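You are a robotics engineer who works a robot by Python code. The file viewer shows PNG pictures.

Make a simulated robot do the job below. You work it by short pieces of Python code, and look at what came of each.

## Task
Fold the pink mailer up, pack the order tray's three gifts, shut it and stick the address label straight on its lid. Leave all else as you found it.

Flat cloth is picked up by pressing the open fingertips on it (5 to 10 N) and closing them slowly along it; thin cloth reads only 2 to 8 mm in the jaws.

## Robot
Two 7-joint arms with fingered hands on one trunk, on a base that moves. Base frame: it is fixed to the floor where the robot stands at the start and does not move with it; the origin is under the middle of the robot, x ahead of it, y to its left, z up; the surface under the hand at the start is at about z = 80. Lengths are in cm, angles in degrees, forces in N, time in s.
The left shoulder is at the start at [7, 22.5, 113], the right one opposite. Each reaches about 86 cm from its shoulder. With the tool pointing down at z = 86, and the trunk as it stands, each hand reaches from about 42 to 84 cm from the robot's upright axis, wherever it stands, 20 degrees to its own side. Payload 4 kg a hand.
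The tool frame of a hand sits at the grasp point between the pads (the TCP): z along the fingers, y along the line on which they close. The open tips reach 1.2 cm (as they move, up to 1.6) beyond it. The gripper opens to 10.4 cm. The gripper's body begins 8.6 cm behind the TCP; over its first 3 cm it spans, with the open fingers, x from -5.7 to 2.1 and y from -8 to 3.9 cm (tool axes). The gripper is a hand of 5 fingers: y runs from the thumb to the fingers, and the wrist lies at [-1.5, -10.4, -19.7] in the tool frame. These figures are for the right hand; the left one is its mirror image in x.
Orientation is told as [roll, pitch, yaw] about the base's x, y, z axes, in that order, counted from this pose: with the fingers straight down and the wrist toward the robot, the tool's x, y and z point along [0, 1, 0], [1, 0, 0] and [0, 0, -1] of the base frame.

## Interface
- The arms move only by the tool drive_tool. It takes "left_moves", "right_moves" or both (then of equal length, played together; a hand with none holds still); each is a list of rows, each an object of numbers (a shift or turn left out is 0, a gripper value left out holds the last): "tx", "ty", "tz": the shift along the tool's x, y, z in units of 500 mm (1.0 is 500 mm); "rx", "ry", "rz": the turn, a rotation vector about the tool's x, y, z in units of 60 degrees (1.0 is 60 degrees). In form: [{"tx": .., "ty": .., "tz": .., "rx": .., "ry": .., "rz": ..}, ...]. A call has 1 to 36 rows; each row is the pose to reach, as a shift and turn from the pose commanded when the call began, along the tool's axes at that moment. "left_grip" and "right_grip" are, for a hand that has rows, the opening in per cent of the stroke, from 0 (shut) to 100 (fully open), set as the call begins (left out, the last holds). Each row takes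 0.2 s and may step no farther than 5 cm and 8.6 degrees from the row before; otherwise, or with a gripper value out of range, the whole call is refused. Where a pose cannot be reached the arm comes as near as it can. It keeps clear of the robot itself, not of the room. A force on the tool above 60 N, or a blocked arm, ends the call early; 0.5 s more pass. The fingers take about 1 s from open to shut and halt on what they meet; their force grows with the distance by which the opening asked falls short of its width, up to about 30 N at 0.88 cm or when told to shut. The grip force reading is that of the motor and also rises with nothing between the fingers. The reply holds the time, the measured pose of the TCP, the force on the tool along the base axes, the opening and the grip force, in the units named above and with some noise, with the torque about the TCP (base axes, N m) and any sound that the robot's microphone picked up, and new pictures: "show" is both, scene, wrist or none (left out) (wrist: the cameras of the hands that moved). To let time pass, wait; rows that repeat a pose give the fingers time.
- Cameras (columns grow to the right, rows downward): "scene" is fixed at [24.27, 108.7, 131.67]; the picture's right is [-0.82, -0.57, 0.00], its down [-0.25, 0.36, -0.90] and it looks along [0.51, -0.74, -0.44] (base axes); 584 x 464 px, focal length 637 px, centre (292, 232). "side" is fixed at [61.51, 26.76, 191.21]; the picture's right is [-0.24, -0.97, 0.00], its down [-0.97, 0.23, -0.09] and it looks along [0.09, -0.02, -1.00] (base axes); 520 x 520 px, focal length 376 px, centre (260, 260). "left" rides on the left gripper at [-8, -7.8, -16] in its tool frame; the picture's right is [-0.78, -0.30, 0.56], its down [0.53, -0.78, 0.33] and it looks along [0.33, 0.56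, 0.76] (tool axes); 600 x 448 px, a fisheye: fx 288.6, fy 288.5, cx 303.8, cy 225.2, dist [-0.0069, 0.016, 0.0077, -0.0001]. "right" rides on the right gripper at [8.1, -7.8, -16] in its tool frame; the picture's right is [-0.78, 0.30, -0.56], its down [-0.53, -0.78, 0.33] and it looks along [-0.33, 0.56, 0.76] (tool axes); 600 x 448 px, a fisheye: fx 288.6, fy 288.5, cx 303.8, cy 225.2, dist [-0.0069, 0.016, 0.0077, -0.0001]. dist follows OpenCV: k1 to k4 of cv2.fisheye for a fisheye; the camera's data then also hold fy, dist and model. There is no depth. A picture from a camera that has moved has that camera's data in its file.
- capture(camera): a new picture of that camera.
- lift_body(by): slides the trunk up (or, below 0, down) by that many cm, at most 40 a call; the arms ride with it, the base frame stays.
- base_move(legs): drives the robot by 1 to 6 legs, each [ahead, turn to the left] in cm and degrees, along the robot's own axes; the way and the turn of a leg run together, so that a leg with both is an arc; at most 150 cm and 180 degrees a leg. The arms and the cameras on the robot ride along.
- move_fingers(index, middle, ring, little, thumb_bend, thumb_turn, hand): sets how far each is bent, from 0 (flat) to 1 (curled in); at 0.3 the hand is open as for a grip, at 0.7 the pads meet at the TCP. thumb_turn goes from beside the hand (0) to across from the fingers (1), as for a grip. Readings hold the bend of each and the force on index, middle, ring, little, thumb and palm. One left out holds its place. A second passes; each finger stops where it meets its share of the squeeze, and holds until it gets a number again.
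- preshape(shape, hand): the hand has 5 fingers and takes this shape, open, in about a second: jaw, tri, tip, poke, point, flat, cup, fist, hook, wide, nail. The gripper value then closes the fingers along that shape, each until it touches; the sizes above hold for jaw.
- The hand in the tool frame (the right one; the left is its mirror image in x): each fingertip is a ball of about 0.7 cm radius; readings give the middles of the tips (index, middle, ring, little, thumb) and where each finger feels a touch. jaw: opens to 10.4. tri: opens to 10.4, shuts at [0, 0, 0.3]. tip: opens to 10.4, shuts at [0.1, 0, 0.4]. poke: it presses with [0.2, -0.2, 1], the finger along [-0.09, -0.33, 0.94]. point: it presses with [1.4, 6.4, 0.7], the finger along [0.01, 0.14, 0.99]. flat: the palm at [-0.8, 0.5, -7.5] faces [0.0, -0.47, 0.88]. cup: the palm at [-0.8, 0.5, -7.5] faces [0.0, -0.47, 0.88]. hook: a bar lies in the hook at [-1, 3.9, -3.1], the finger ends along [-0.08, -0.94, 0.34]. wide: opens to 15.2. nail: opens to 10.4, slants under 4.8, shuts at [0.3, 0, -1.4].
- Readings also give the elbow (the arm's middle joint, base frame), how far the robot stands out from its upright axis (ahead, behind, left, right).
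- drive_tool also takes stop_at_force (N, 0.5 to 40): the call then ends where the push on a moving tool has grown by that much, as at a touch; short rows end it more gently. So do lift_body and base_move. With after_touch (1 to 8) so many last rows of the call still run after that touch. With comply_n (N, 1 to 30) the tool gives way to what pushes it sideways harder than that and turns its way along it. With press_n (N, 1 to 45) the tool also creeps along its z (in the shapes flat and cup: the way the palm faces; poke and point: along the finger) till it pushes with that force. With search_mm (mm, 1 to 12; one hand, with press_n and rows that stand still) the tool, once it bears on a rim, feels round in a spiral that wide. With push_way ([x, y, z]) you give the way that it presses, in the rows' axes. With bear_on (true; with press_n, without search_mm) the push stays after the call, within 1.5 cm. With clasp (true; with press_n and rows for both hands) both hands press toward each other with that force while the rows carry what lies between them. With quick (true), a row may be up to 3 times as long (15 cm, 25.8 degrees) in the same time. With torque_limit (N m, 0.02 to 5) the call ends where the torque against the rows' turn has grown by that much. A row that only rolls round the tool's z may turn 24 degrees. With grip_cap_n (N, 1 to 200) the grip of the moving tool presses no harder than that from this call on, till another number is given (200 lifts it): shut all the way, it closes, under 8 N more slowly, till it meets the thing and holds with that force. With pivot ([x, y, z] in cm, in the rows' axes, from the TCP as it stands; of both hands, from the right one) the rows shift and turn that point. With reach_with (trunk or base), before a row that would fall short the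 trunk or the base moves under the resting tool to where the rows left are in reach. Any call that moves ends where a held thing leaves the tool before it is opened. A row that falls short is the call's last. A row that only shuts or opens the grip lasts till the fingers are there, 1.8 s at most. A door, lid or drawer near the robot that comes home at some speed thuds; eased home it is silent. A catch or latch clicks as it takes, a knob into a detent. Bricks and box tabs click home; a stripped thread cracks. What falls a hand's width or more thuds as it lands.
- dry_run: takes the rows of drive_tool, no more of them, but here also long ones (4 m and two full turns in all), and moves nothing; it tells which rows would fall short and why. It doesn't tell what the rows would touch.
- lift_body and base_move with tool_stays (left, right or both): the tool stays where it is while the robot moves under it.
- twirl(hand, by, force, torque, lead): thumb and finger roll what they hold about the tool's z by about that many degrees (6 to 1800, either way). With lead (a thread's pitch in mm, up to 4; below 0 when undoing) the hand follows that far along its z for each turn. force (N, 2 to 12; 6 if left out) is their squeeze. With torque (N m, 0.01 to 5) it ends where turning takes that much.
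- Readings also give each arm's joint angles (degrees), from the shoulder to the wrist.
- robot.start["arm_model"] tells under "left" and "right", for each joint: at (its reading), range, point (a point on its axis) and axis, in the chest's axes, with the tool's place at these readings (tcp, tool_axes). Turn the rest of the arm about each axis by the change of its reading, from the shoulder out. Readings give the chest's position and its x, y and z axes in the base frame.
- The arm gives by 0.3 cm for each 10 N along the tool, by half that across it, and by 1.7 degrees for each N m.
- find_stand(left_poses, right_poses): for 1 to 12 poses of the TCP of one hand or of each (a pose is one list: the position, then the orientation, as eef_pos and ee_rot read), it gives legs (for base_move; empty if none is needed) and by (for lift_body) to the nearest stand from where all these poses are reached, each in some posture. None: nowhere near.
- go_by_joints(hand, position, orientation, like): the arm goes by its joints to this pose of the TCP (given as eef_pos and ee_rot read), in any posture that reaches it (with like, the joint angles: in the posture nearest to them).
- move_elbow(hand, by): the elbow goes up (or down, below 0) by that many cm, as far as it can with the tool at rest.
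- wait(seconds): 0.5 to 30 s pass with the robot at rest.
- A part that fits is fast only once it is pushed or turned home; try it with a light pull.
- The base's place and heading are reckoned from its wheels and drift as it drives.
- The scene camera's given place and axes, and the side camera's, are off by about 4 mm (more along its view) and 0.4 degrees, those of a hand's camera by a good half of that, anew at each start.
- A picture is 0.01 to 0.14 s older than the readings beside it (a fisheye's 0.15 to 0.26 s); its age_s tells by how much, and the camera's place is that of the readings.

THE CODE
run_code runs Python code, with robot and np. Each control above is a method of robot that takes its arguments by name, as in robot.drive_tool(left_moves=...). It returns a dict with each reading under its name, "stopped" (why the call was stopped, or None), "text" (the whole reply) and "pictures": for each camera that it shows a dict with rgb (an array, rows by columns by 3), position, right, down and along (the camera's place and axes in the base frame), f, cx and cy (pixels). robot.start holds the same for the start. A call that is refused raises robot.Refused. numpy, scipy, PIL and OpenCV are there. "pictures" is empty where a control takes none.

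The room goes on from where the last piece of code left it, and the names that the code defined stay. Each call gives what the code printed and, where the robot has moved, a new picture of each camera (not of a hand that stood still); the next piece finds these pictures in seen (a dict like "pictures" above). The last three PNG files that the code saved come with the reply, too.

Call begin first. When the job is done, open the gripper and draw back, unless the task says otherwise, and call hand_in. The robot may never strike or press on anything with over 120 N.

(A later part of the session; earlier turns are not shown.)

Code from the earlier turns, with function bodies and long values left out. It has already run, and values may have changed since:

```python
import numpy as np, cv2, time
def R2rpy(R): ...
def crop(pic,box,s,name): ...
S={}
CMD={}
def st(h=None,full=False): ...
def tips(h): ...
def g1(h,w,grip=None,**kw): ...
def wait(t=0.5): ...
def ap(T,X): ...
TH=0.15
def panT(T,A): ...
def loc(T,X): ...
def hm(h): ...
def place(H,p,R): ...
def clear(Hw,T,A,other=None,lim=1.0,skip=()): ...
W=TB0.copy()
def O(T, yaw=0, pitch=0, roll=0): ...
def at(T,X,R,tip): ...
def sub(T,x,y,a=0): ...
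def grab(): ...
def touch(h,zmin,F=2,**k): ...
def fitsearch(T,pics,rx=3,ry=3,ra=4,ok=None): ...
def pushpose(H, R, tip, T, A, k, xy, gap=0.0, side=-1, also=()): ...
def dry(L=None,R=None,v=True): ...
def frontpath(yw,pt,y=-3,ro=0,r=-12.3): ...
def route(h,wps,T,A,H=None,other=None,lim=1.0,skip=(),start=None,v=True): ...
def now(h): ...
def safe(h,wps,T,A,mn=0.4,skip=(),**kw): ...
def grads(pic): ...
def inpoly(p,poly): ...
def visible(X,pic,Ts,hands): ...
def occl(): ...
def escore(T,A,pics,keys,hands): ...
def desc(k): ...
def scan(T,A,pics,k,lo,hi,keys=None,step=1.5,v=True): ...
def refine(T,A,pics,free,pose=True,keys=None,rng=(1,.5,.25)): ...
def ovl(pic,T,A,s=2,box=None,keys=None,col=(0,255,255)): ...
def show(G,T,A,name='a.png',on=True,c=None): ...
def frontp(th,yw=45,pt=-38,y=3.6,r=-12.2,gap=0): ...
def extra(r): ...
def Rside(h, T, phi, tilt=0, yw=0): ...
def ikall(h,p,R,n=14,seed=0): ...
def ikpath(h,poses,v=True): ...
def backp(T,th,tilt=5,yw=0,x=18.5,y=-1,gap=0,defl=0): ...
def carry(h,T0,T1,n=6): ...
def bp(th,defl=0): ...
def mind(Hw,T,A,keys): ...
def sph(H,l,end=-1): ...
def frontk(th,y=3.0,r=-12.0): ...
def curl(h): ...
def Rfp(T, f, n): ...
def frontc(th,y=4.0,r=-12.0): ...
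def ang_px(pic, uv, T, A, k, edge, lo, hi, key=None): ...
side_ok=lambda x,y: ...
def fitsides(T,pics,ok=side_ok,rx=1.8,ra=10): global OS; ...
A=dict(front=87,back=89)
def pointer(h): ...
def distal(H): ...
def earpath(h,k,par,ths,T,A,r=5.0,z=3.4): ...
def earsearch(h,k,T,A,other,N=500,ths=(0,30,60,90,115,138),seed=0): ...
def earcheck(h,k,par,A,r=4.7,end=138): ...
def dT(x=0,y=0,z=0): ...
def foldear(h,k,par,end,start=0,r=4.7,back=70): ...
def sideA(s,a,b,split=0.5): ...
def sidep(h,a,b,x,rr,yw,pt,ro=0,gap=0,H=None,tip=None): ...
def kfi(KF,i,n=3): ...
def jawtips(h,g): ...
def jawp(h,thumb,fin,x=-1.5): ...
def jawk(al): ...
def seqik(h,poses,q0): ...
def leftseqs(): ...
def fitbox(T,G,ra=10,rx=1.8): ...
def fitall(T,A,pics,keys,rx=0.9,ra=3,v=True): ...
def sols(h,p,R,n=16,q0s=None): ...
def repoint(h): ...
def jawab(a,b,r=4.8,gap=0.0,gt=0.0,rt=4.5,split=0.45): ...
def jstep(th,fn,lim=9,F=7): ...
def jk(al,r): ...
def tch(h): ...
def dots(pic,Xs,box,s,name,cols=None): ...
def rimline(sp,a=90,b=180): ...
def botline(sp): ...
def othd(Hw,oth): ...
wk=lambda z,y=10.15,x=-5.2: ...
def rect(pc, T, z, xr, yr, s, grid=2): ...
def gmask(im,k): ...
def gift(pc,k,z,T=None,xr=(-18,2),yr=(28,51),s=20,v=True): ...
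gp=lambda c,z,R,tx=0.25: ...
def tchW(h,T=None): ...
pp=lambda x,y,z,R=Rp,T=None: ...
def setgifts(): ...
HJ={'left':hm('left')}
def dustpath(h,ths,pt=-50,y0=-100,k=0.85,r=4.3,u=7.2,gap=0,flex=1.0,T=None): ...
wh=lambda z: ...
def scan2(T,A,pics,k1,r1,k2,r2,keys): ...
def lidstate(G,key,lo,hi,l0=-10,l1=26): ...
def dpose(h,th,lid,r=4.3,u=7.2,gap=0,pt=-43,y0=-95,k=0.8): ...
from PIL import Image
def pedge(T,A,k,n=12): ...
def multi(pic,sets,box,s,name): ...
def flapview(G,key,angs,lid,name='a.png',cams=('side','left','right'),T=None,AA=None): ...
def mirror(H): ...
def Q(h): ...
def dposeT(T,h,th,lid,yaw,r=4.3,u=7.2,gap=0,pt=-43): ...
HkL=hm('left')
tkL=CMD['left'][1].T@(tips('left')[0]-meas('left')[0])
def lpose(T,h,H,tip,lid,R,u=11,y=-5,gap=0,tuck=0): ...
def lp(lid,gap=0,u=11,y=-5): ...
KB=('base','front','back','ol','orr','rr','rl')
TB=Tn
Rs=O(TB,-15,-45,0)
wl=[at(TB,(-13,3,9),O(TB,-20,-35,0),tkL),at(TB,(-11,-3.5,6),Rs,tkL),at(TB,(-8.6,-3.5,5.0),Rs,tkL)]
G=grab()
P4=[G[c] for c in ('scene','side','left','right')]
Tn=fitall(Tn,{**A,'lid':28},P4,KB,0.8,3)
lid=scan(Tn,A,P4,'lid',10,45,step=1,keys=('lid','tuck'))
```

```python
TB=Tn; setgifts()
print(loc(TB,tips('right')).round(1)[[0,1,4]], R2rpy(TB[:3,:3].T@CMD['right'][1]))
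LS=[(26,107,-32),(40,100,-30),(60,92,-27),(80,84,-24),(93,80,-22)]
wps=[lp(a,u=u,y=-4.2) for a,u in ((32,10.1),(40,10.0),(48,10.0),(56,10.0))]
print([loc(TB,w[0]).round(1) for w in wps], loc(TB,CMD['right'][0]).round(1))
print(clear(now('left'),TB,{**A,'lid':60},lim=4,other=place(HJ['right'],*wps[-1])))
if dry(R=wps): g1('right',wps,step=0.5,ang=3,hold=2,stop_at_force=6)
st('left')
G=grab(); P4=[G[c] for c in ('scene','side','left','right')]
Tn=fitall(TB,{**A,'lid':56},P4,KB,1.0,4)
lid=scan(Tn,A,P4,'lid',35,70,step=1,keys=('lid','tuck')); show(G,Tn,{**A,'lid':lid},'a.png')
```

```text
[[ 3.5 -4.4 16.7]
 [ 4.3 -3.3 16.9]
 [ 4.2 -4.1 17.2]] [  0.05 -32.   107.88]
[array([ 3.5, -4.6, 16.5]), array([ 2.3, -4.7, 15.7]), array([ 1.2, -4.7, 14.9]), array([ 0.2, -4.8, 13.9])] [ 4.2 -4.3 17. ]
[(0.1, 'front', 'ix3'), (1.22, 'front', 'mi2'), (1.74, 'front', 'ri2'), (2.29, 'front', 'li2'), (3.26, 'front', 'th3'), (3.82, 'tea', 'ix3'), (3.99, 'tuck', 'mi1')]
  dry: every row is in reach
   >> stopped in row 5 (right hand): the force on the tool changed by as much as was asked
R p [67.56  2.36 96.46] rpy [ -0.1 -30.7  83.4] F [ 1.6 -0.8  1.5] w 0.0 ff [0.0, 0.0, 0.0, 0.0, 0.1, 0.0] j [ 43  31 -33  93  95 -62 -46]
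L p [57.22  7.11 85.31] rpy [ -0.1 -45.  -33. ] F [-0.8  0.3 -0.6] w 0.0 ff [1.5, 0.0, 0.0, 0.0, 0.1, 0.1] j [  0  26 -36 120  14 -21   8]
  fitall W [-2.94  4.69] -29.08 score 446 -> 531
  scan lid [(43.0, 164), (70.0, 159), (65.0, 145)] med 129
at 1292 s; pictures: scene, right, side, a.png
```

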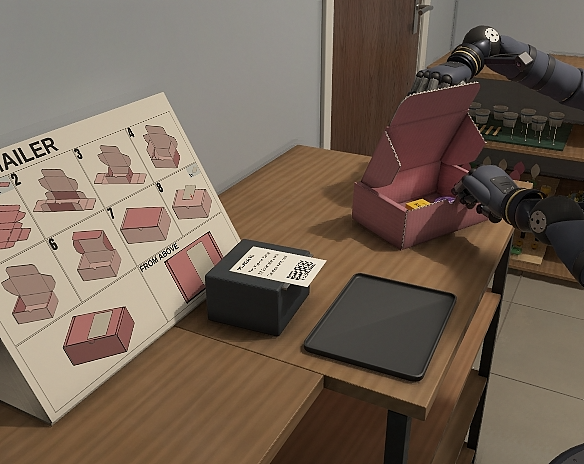

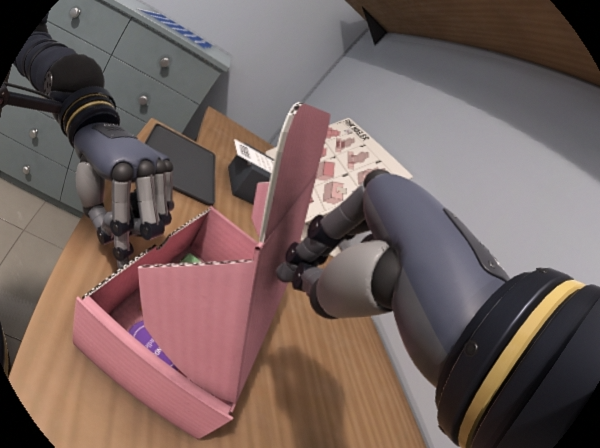

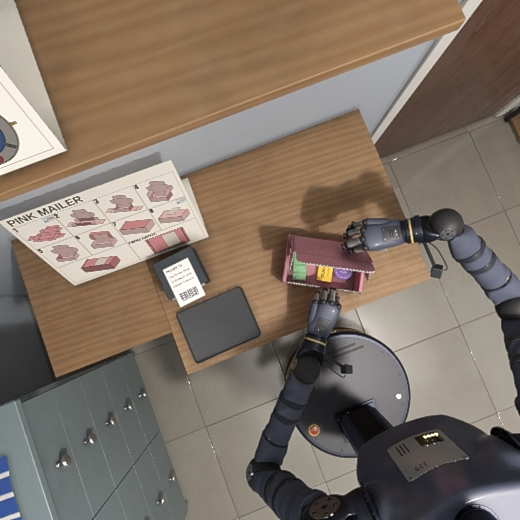

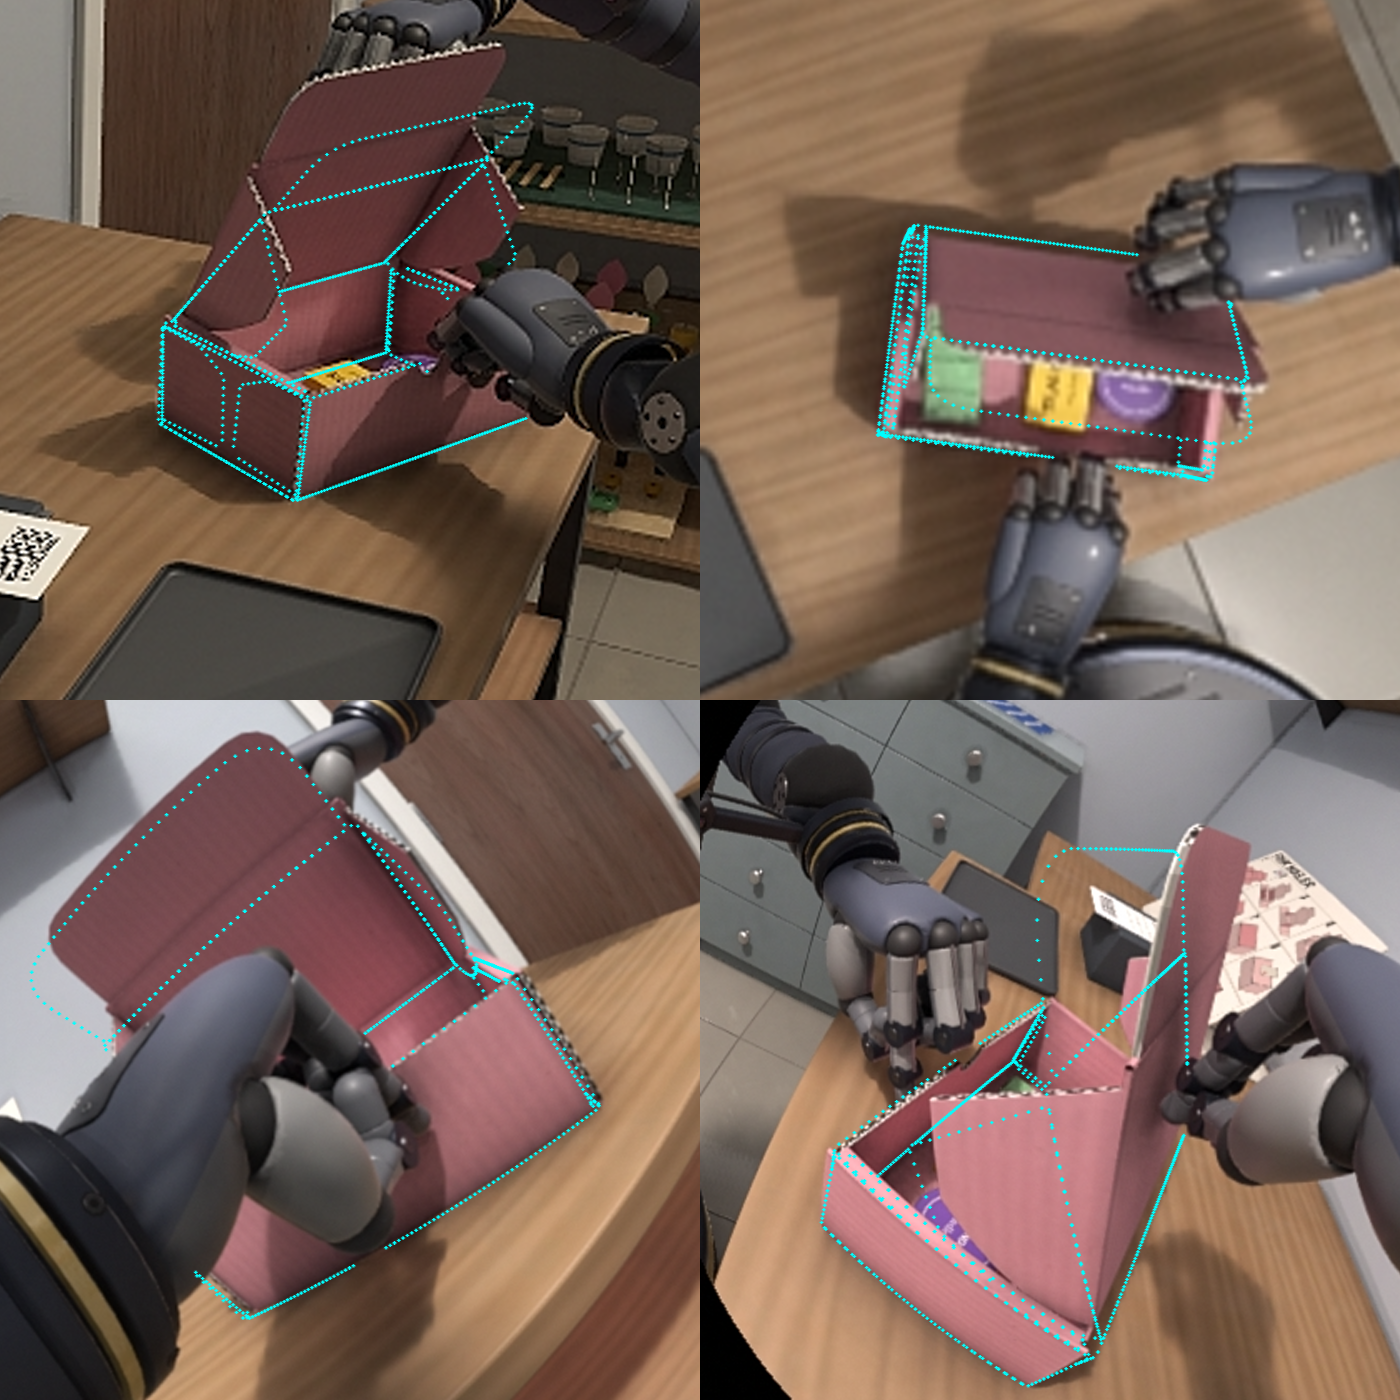

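```python
crop(G['right'],(70,250,260,445),6,'a.png')
for a in (36,39,42):
    r=g1('right',lp(a,u=10.2,y=-4.2),step=0.25,ang=1.0,hold=3,stop_at_force=7,quiet=True)
    print(a,r['stopped'],(TB[:3,:3].T@np.array(r.get('right_mean force',r['right_force']))).round(1),(TB[:3,:3].T@np.array(r['left_force'])).round(1),r['left_finger forces'][0],loc(TB,tips('right'))[0].round(1))
    if r['stopped']: break
G=grab(); P4=[G[c] for c in ('scene','side','left','right')]
crop(G['right'],(70,250,260,445),6,'b.png'); crop(G['scene'],(345,100,495,255),7,'c.png')
```

```text
36 None [3.5 0.1 2.7] [-3.3 -0.6 -0.9] 2.9 [ 2.2 -4.7 16. ]
39 None [ 1.8 -0.5  1.3] [-0.1 -1.3  0.9] 0.3 [ 1.9 -4.5 15.6]
42 None [ 1.5 -0.5  1.2] [-0.7 -0.3  0. ] 0.9 [ 1.2 -4.7 15.5]
at 1297 s; pictures: scene, right, side, a.png, b.png, c.png
```

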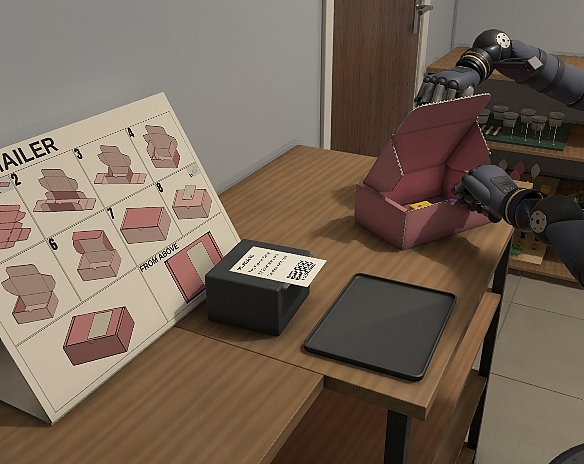

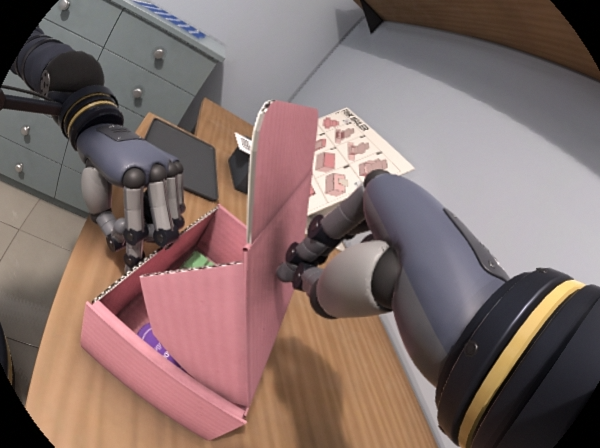

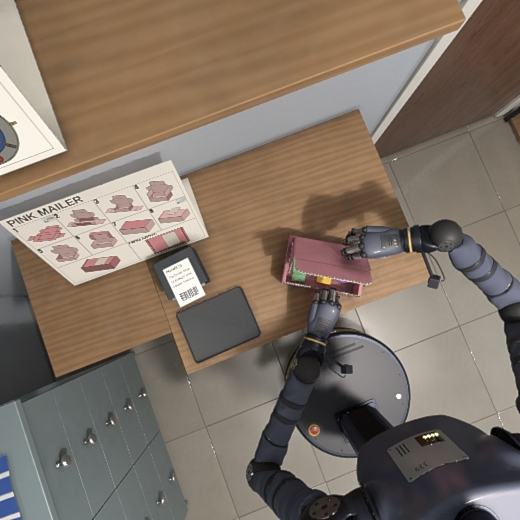

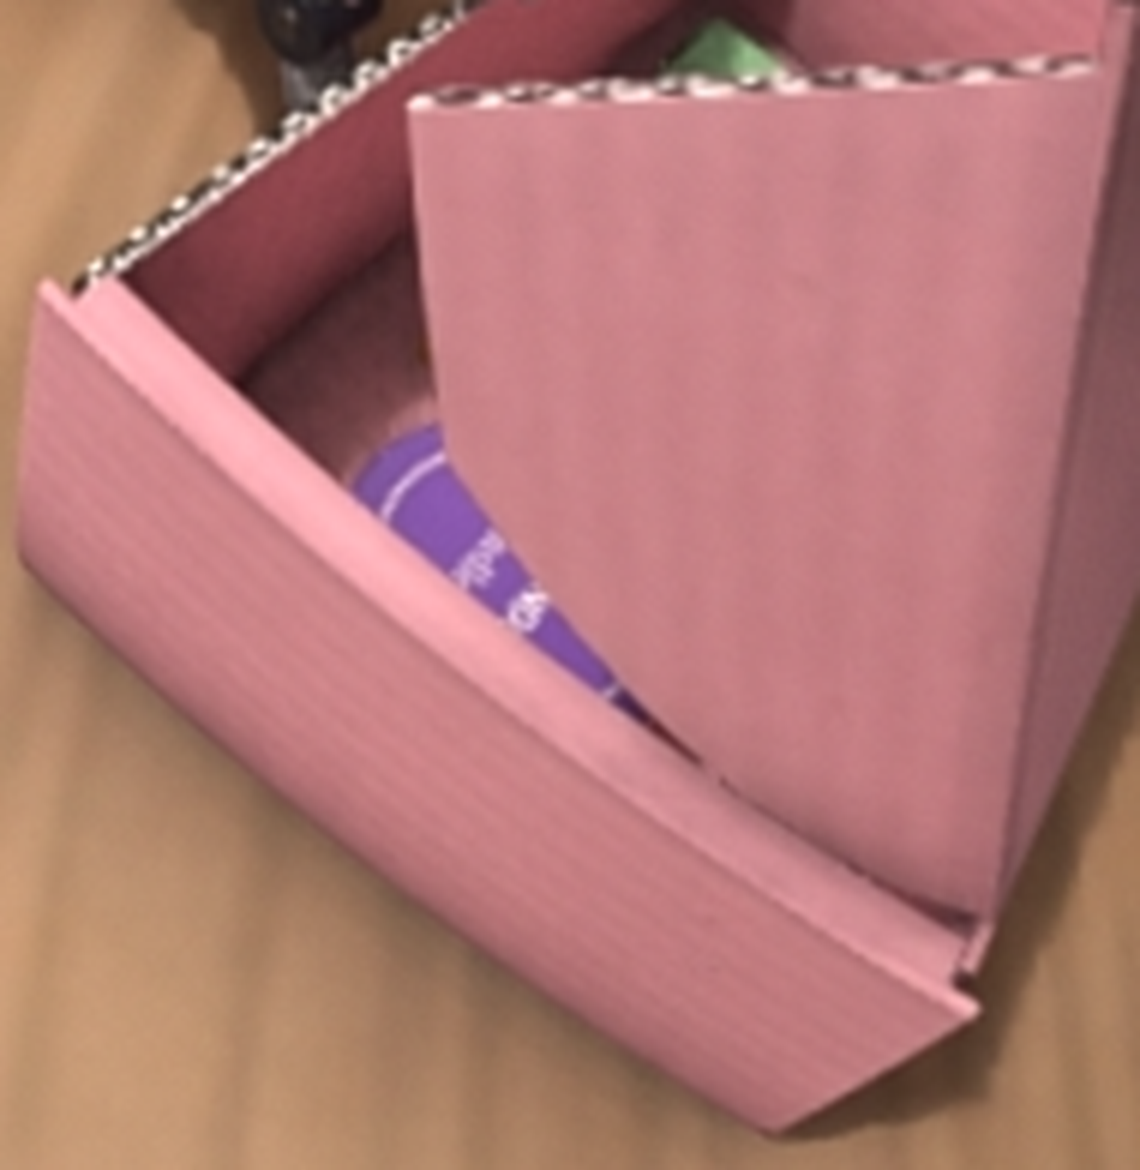

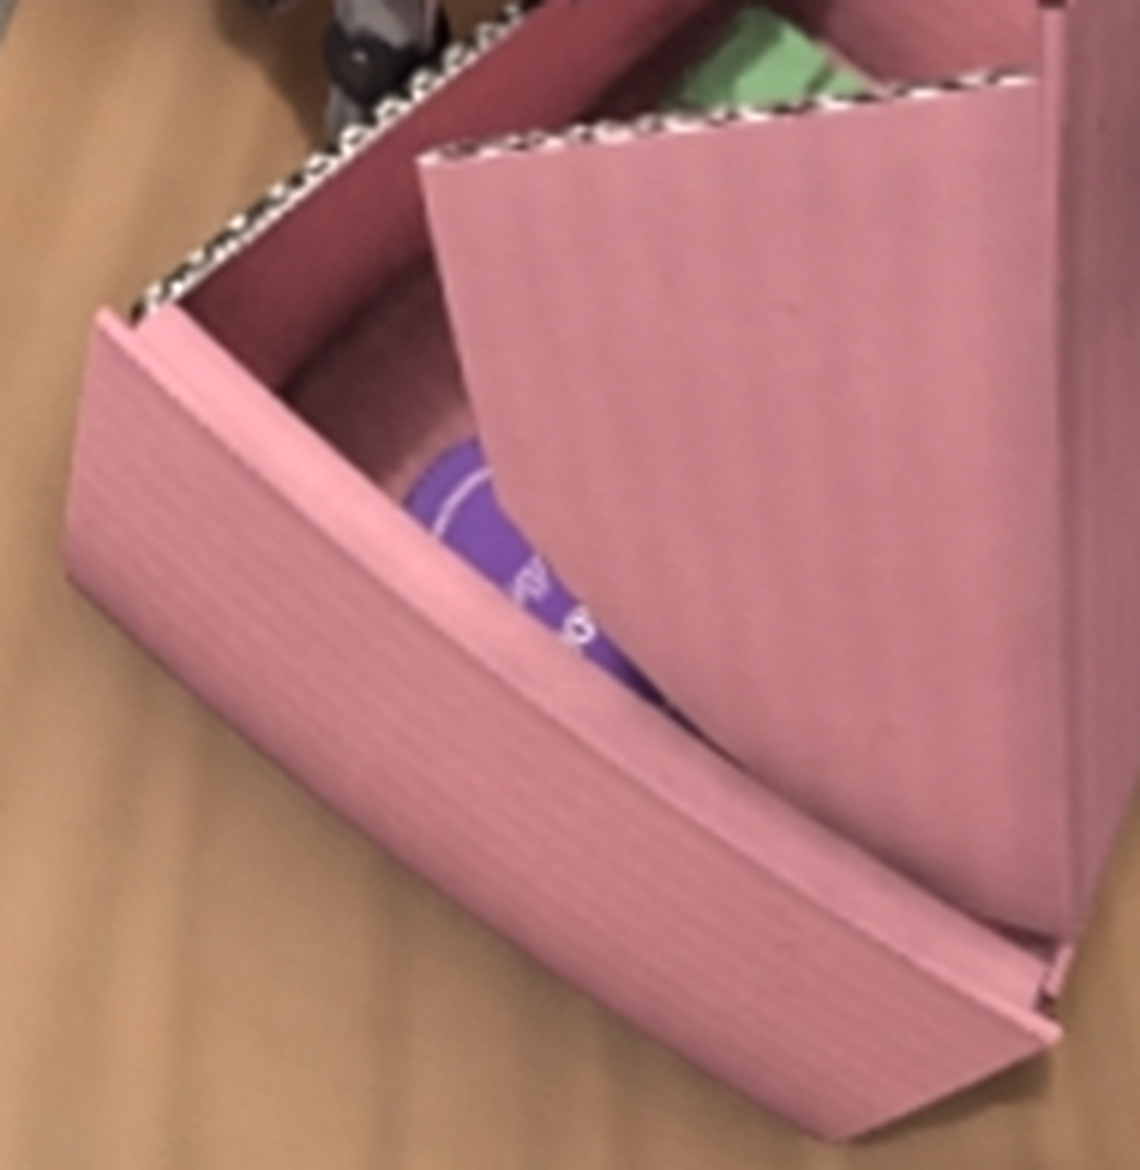

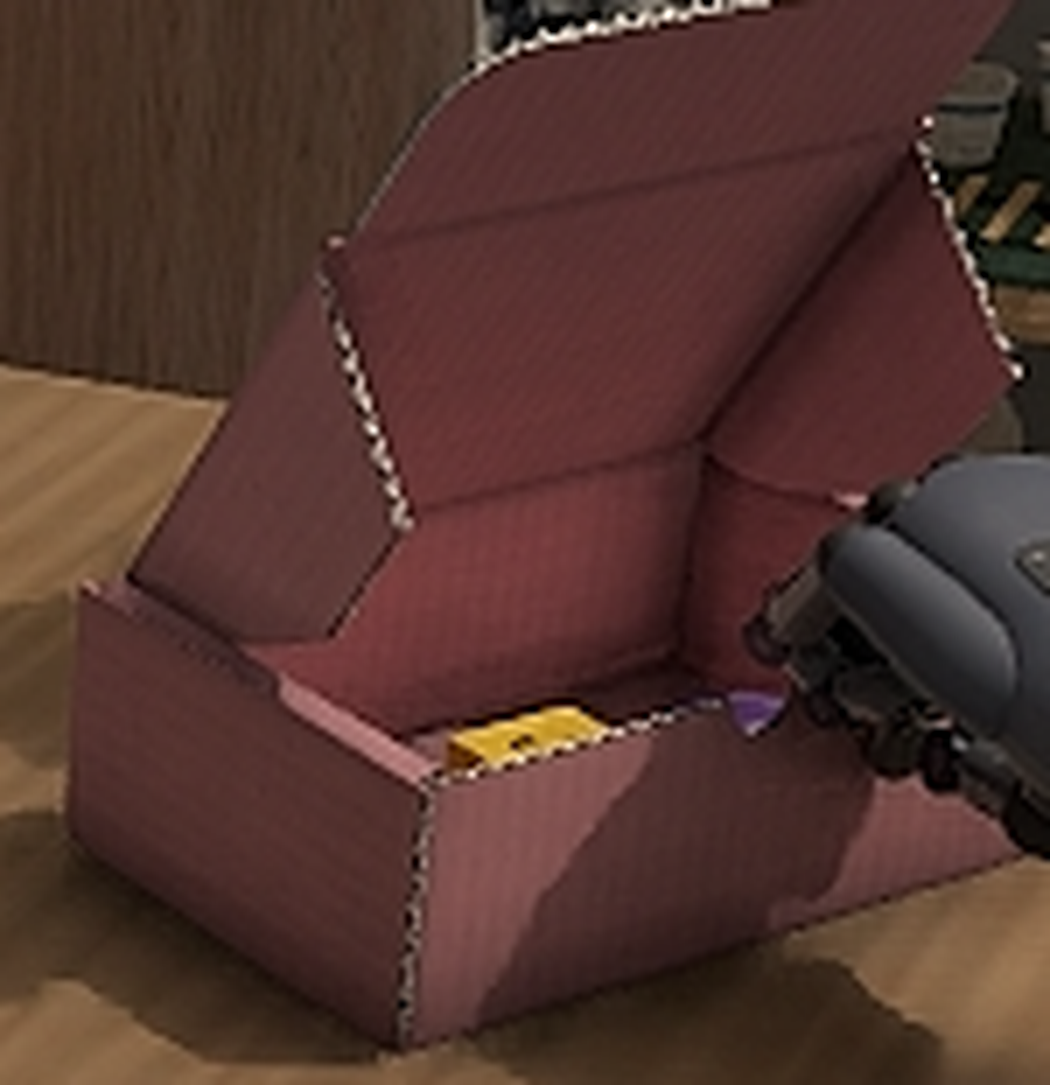

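```python
Tn=fitall(sub(W,-3.2,4.6,-30),{**A,'lid':42},P4,KB,1.0,4); TB=Tn; setgifts()
print(loc(TB,tips('right'))[0].round(1),loc(TB,tips('left'))[0].round(1))
def steps(As,u,y):
    for a in As:
        r=g1('right',lp(a,u=u,y=y),step=0.3,ang=1.2,hold=3,stop_at_force=7,quiet=True)
        print(a,r['stopped'],(TB[:3,:3].T@np.array(r.get('right_mean force',r['right_force']))).round(1),(TB[:3,:3].T@np.array(r['left_force'])).round(1),r['left_finger forces'][0],loc(TB,tips('right'))[0].round(1))
        if r['stopped']: break
steps((46,51,56,61),10.1,-4.3)
G=grab(); P4=[G[c] for c in ('scene','side','left','right')]
Tn=fitall(TB,{**A,'lid':60},P4,KB,1.0,4)
lid=scan(Tn,A,P4,'lid',45,75,step=1,keys=('lid','tuck')); show(G,Tn,{**A,'lid':lid},'a.png')
```

```text
fitall W [-3.4   4.55] -30.6 score 571 -> 605
[ 2.1 -4.  15.5] [-7.7 -3.7  4.9]
46 None [2.1 0.6 1.1] [-3.9  0.1 -0.1] 3.6 [ 0.9 -4.6 14.8]
51 None [ 2.7 -0.1  1.4] [-2.6  0.2 -0.9] 2.4 [ 0.2 -4.8 14.4]
56 None [2.5 0.1 1.5] [-2.1 -0.7 -1.4] 1.6 [-0.4 -4.7 13.8]
61 None [1.9 0.1 1.1] [-2.7  0.2 -1.4] 3.2 [-1.2 -4.8 13.1]
  fitall W [-3.66  4.26] -34.8 score 417 -> 525
  scan lid [(62.0, 259), (67.0, 195), (53.0, 107)] med 121
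at 1304 s; pictures: scene, right, side, a.png
```

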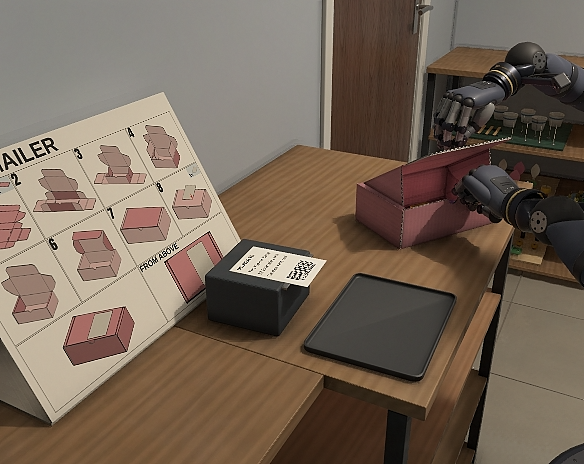

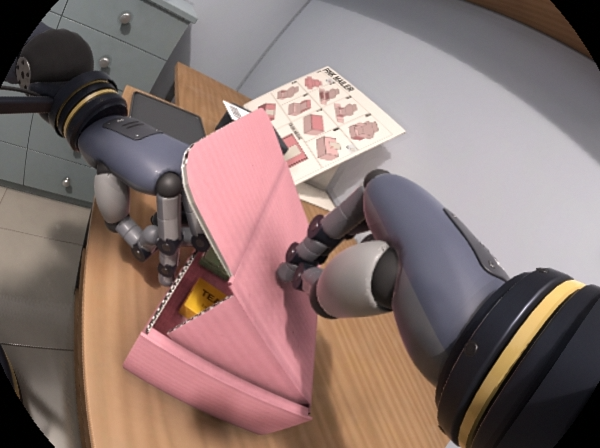

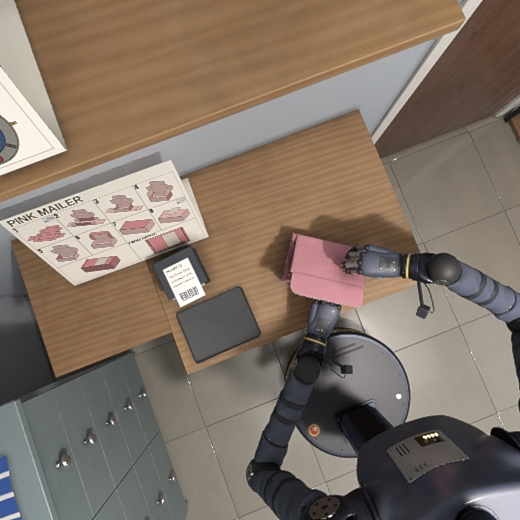

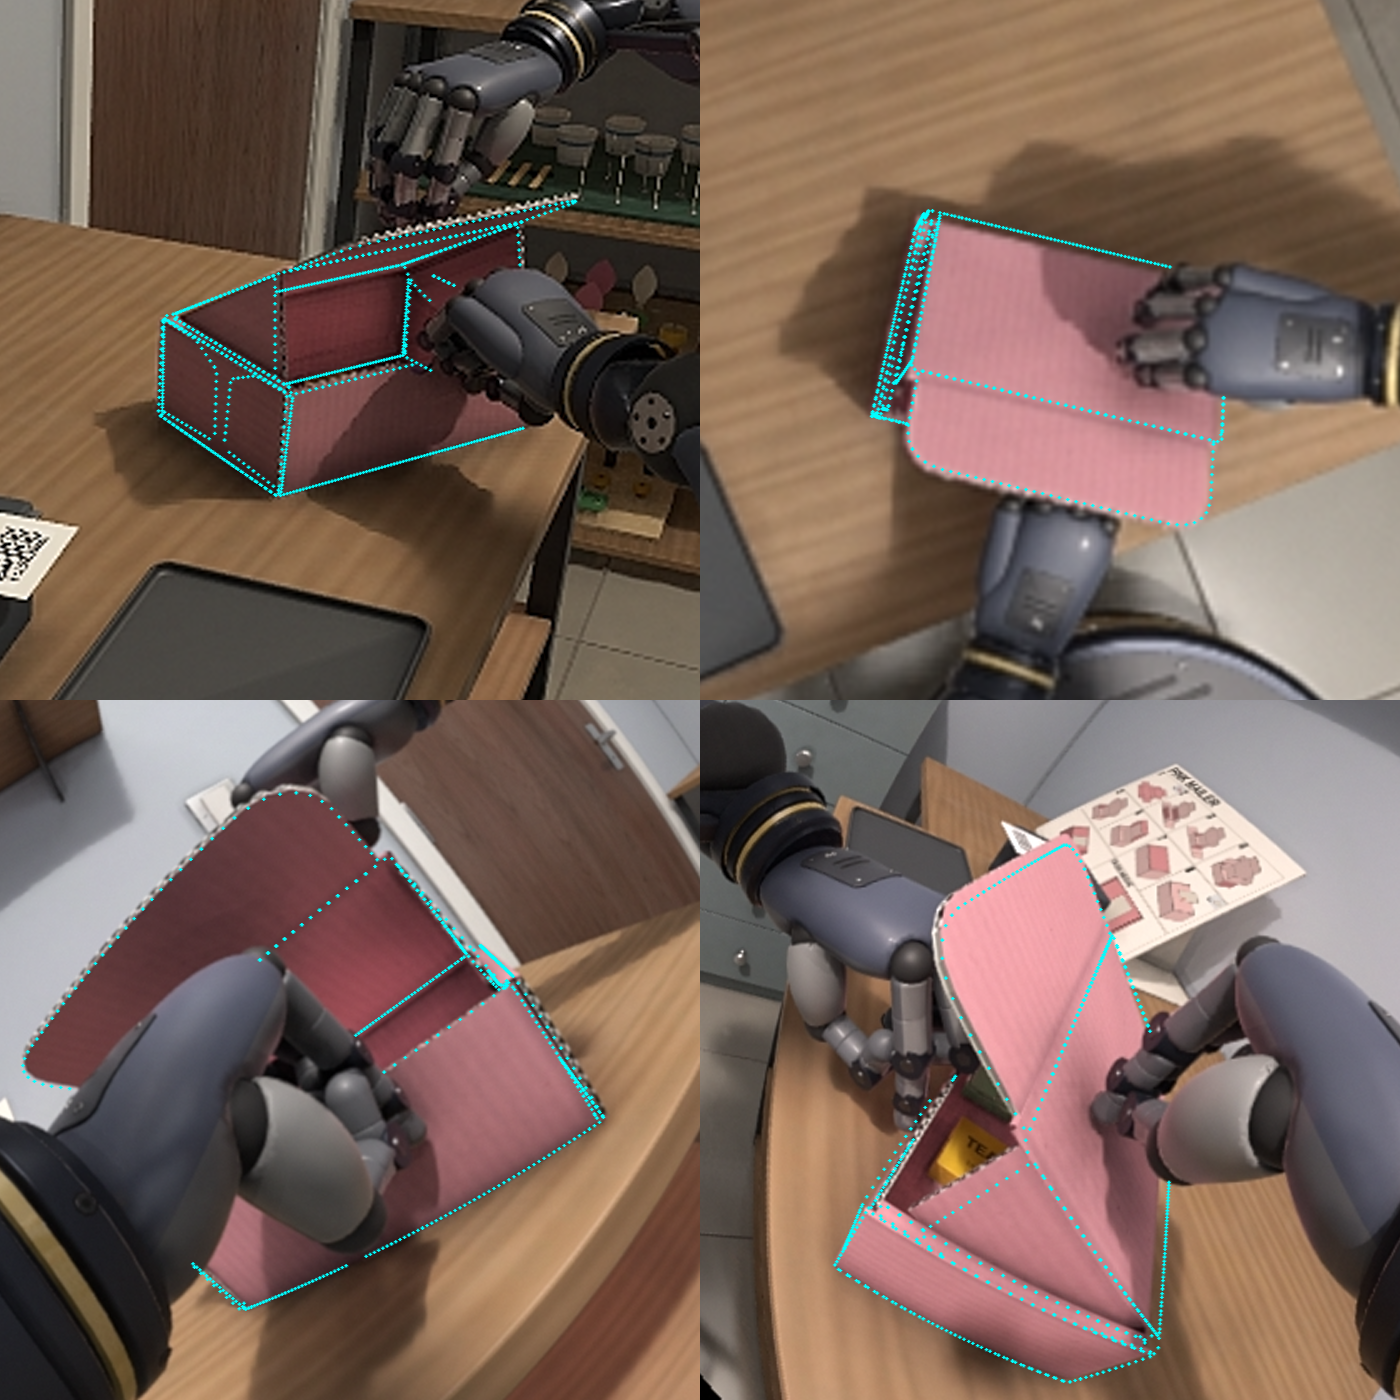

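```python
TB=Tn; setgifts(); A['lid']=62; A['dl']=88; A['dr']=87
p,R=CMD['left']; B=TB[:3,:3]
g1('left',(p+B@[-1.5,0,0],R),step=0.4)
wl=[(p+B@[-8,3,0.5],R),(p+B@[-10,8,5],O(TB,-20,-35,0))]
safe('left',wl,TB,A,step=1.5,ang=4)
G=grab(); P4=[G[c] for c in ('scene','side','left','right')]
Tn=fitall(TB,A,P4,KB,1.0,4)
lid=scan(Tn,A,P4,'lid',45,75,step=1,keys=('lid','tuck')); print(loc(Tn,tips('right'))[0].round(1), R2rpy(Tn[:3,:3].T@CMD['right'][1]))
```

```text
L p [55.94  7.8  85.36] rpy [ -0.1 -45.1 -32.9] F [ 0.3 -1.   0.2] w 0.0 ff [0.0, 0.1, 0.1, 0.0, 0.0, 0.0] j [ -2  28 -35 122  13 -21   8]
  route l {}
L p [52.05 18.69 90.24] rpy [ -0.1 -35.  -47. ] F [-0.2  0.4 -0.5] w 0.0 ff [0.1, 0.1, 0.0, 0.0, 0.0, 0.0] j [ 34  72 -63 128  55  -6   6]
  fitall W [-3.21  4.13] -32.4 score 433 -> 590
  scan lid [(64.0, 297), (67.0, 246), (52.0, 151)] med 127
[-1.4 -4.5 13.1] [  0.   -26.87  93.43]
at 1308 s; pictures: scene, left, side
```

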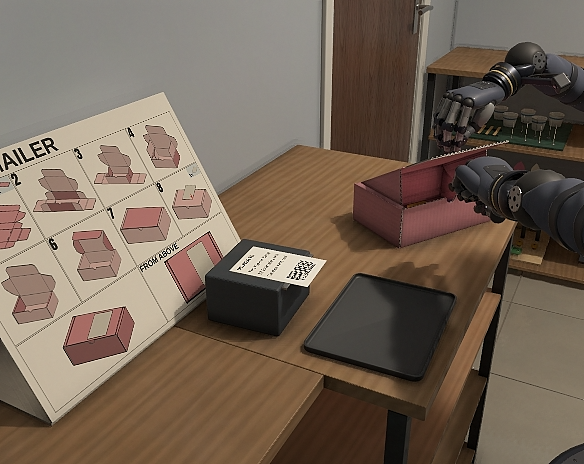

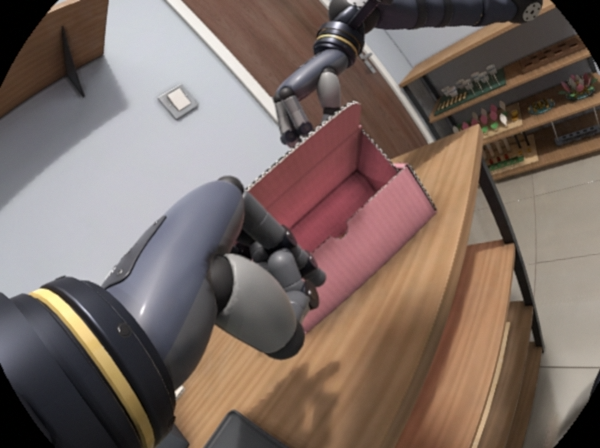

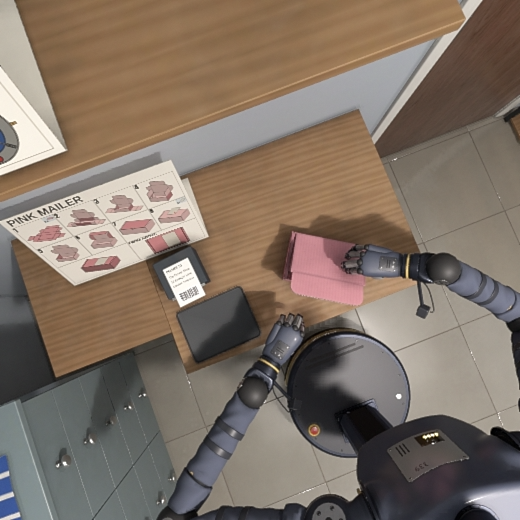

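```python
TB=Tn; setgifts(); A['lid']=64
LS=[(60,93,-27),(93,90,-22)]
steps((68,74,80,85,89),10.0,-4.5)
G=grab(); P4=[G[c] for c in ('scene','side','left','right')]
Tn=fitall(TB,{**A,'lid':89},P4,KB,1.0,4)
lid=scan(Tn,A,P4,'lid',75,98,step=1,keys=('lid','tuck')); show(G,Tn,{**A,'lid':lid},'a.png')
```

```text
68 None [0.3 0.9 1.2] [-0.7  0.1  0.6] 0.0 [-1.7 -5.  12. ]
74 None [0.8 0.3 1.5] [-0.6 -0.4  0.8] 0.0 [-2.1 -5.  11.1]
80 None [ 0.6 -0.   1.5] [0.8 1.1 0.1] 0.1 [-2.4 -5.  10.1]
85 None [-0.2 -0.1  1.2] [ 0.   0.1 -0.2] 0.1 [-2.7 -4.9  9.1]
89 None [ 0.3 -0.3  1.3] [-0.1 -0.  -0.4] 0.1 [-2.8 -5.   8.5]
  fitall W [-3.14  4.09] -32.4 score 567 -> 572
  scan lid [(92.0, 257), (85.0, 171), (98.0, 158)] med 162
at 1316 s; pictures: scene, right, side, a.png
```

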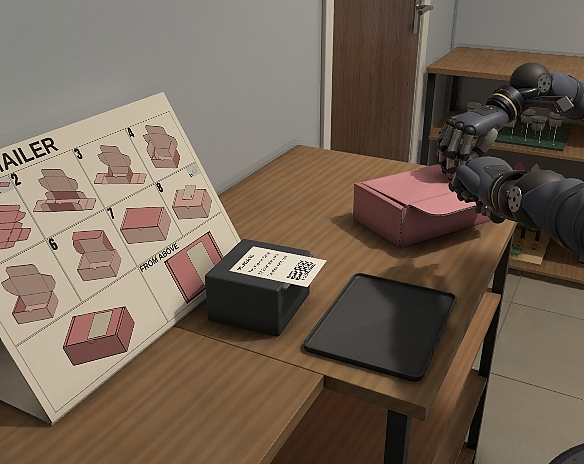

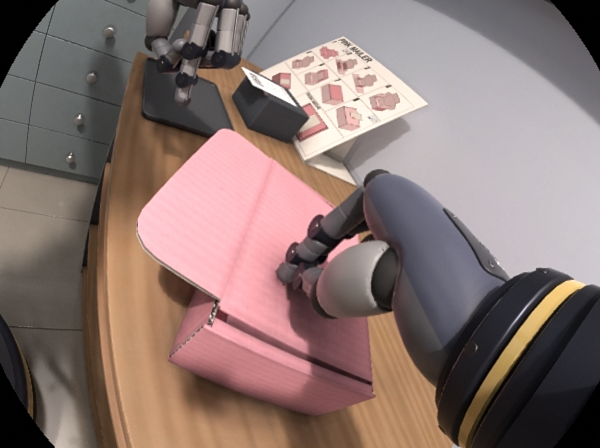

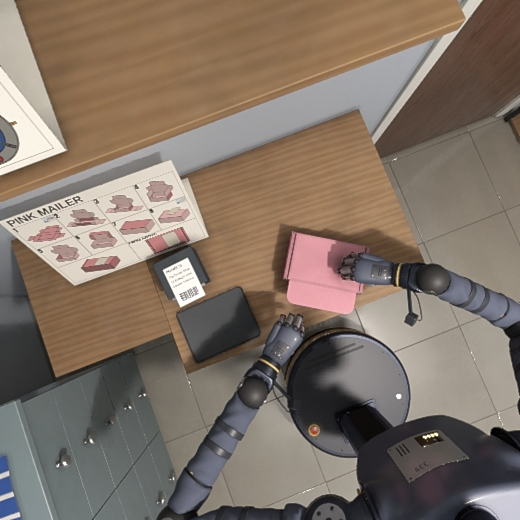

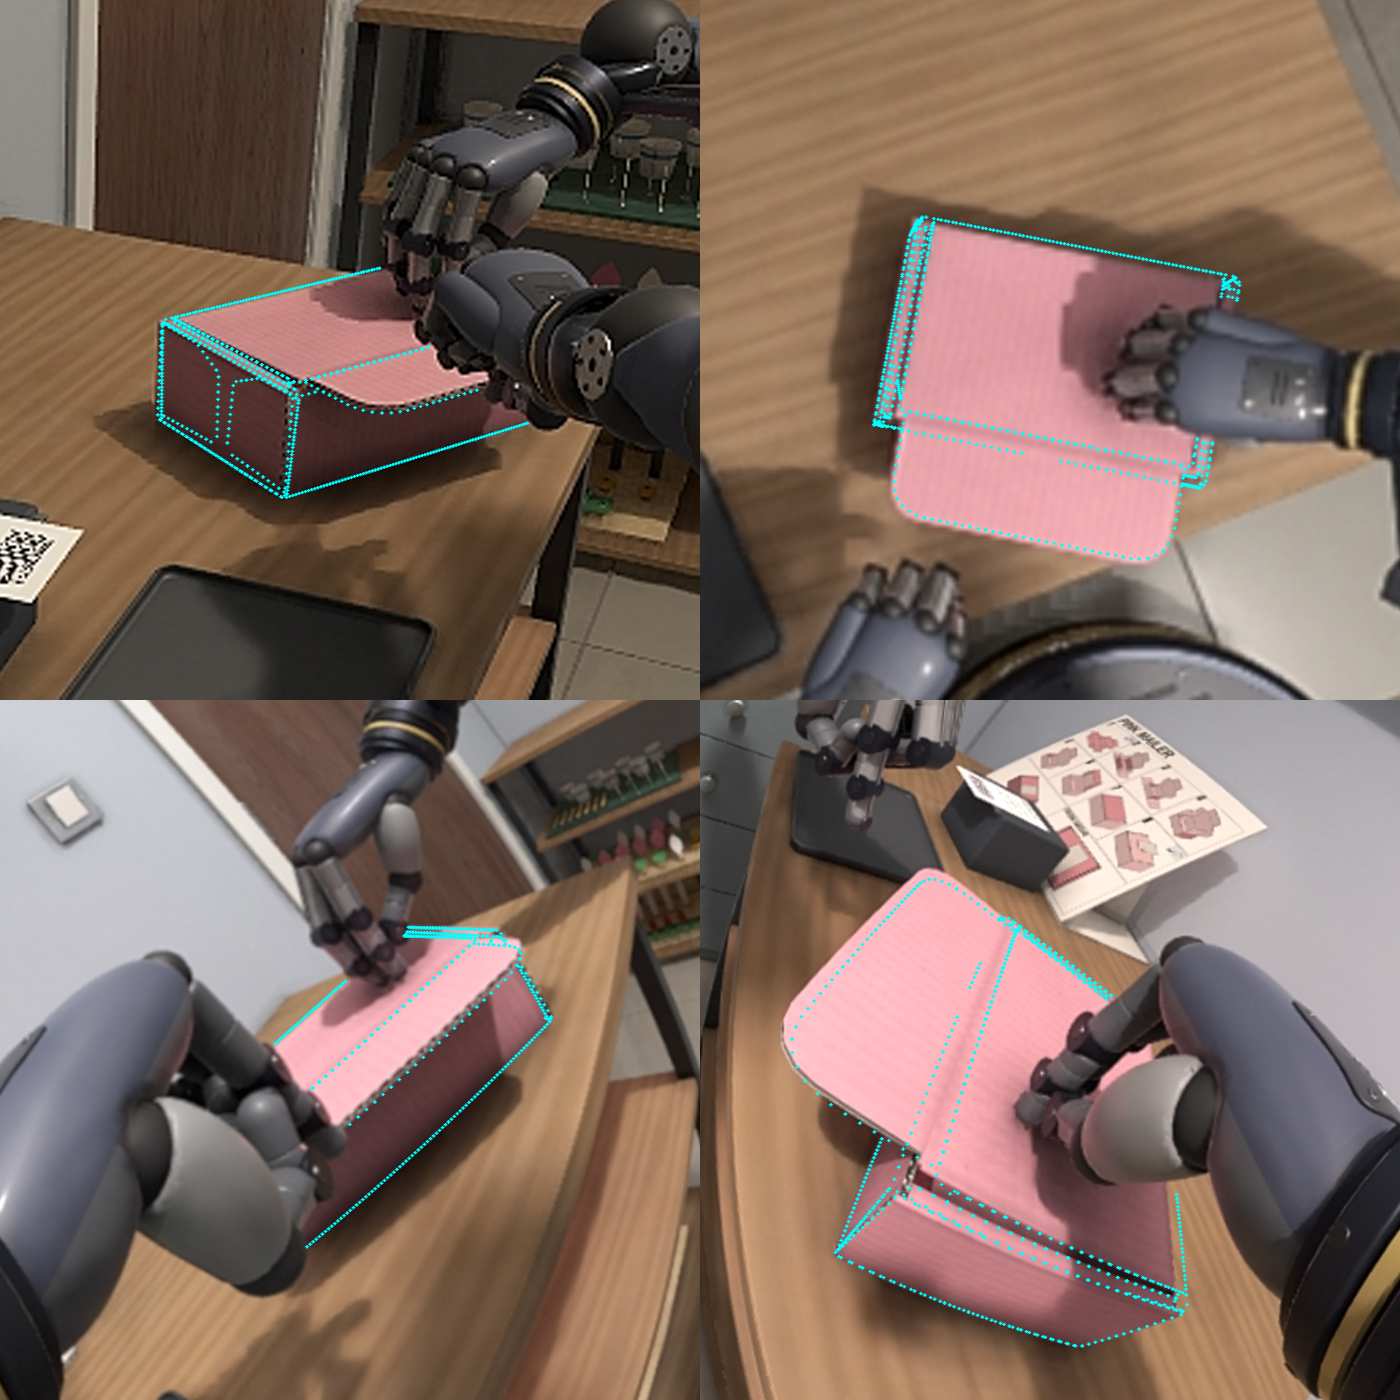

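```python
TB=Tn; setgifts(); A['lid']=92
Tr=fitall(TB,A,[G['right']],('base','front','back','orr','rr'),0.6,2)
im=rect(G['right'],Tr,7.35,(-14,9),(-13,2),50,True); Image.fromarray(im).save('a.png')
crop(G['right'],(150,270,290,400),8,'b.png')
im=rect(G['side'],TB,7.35,(-14,9),(-13,13),35,True); Image.fromarray(im).save('c.png')
print(panT(TB,A)['lid'][:3,3]-TB[:3,3], TH, [ (k,loc(TB,ap(panT(TB,A)[k],[x,0,0])).round(2)) for k,x in (('lid',13.8),('lid',26.7),('tuck',33.3),('front',-13.8))])
```

```text
fitall W [-3.37  4.07] -31.8 score 143 -> 152
[18.97 -8.71  7.  ] 0.15 [('lid', array([ 7.07, -0.  ,  7.24])), ('lid', array([-5.83, -0.  ,  7.47])), ('tuck', array([-12.42,  -0.  ,   7.58])), ('front', array([-7.15,  0.  ,  7.16]))]
at 1316 s; pictures: a.png, b.png, c.png
```

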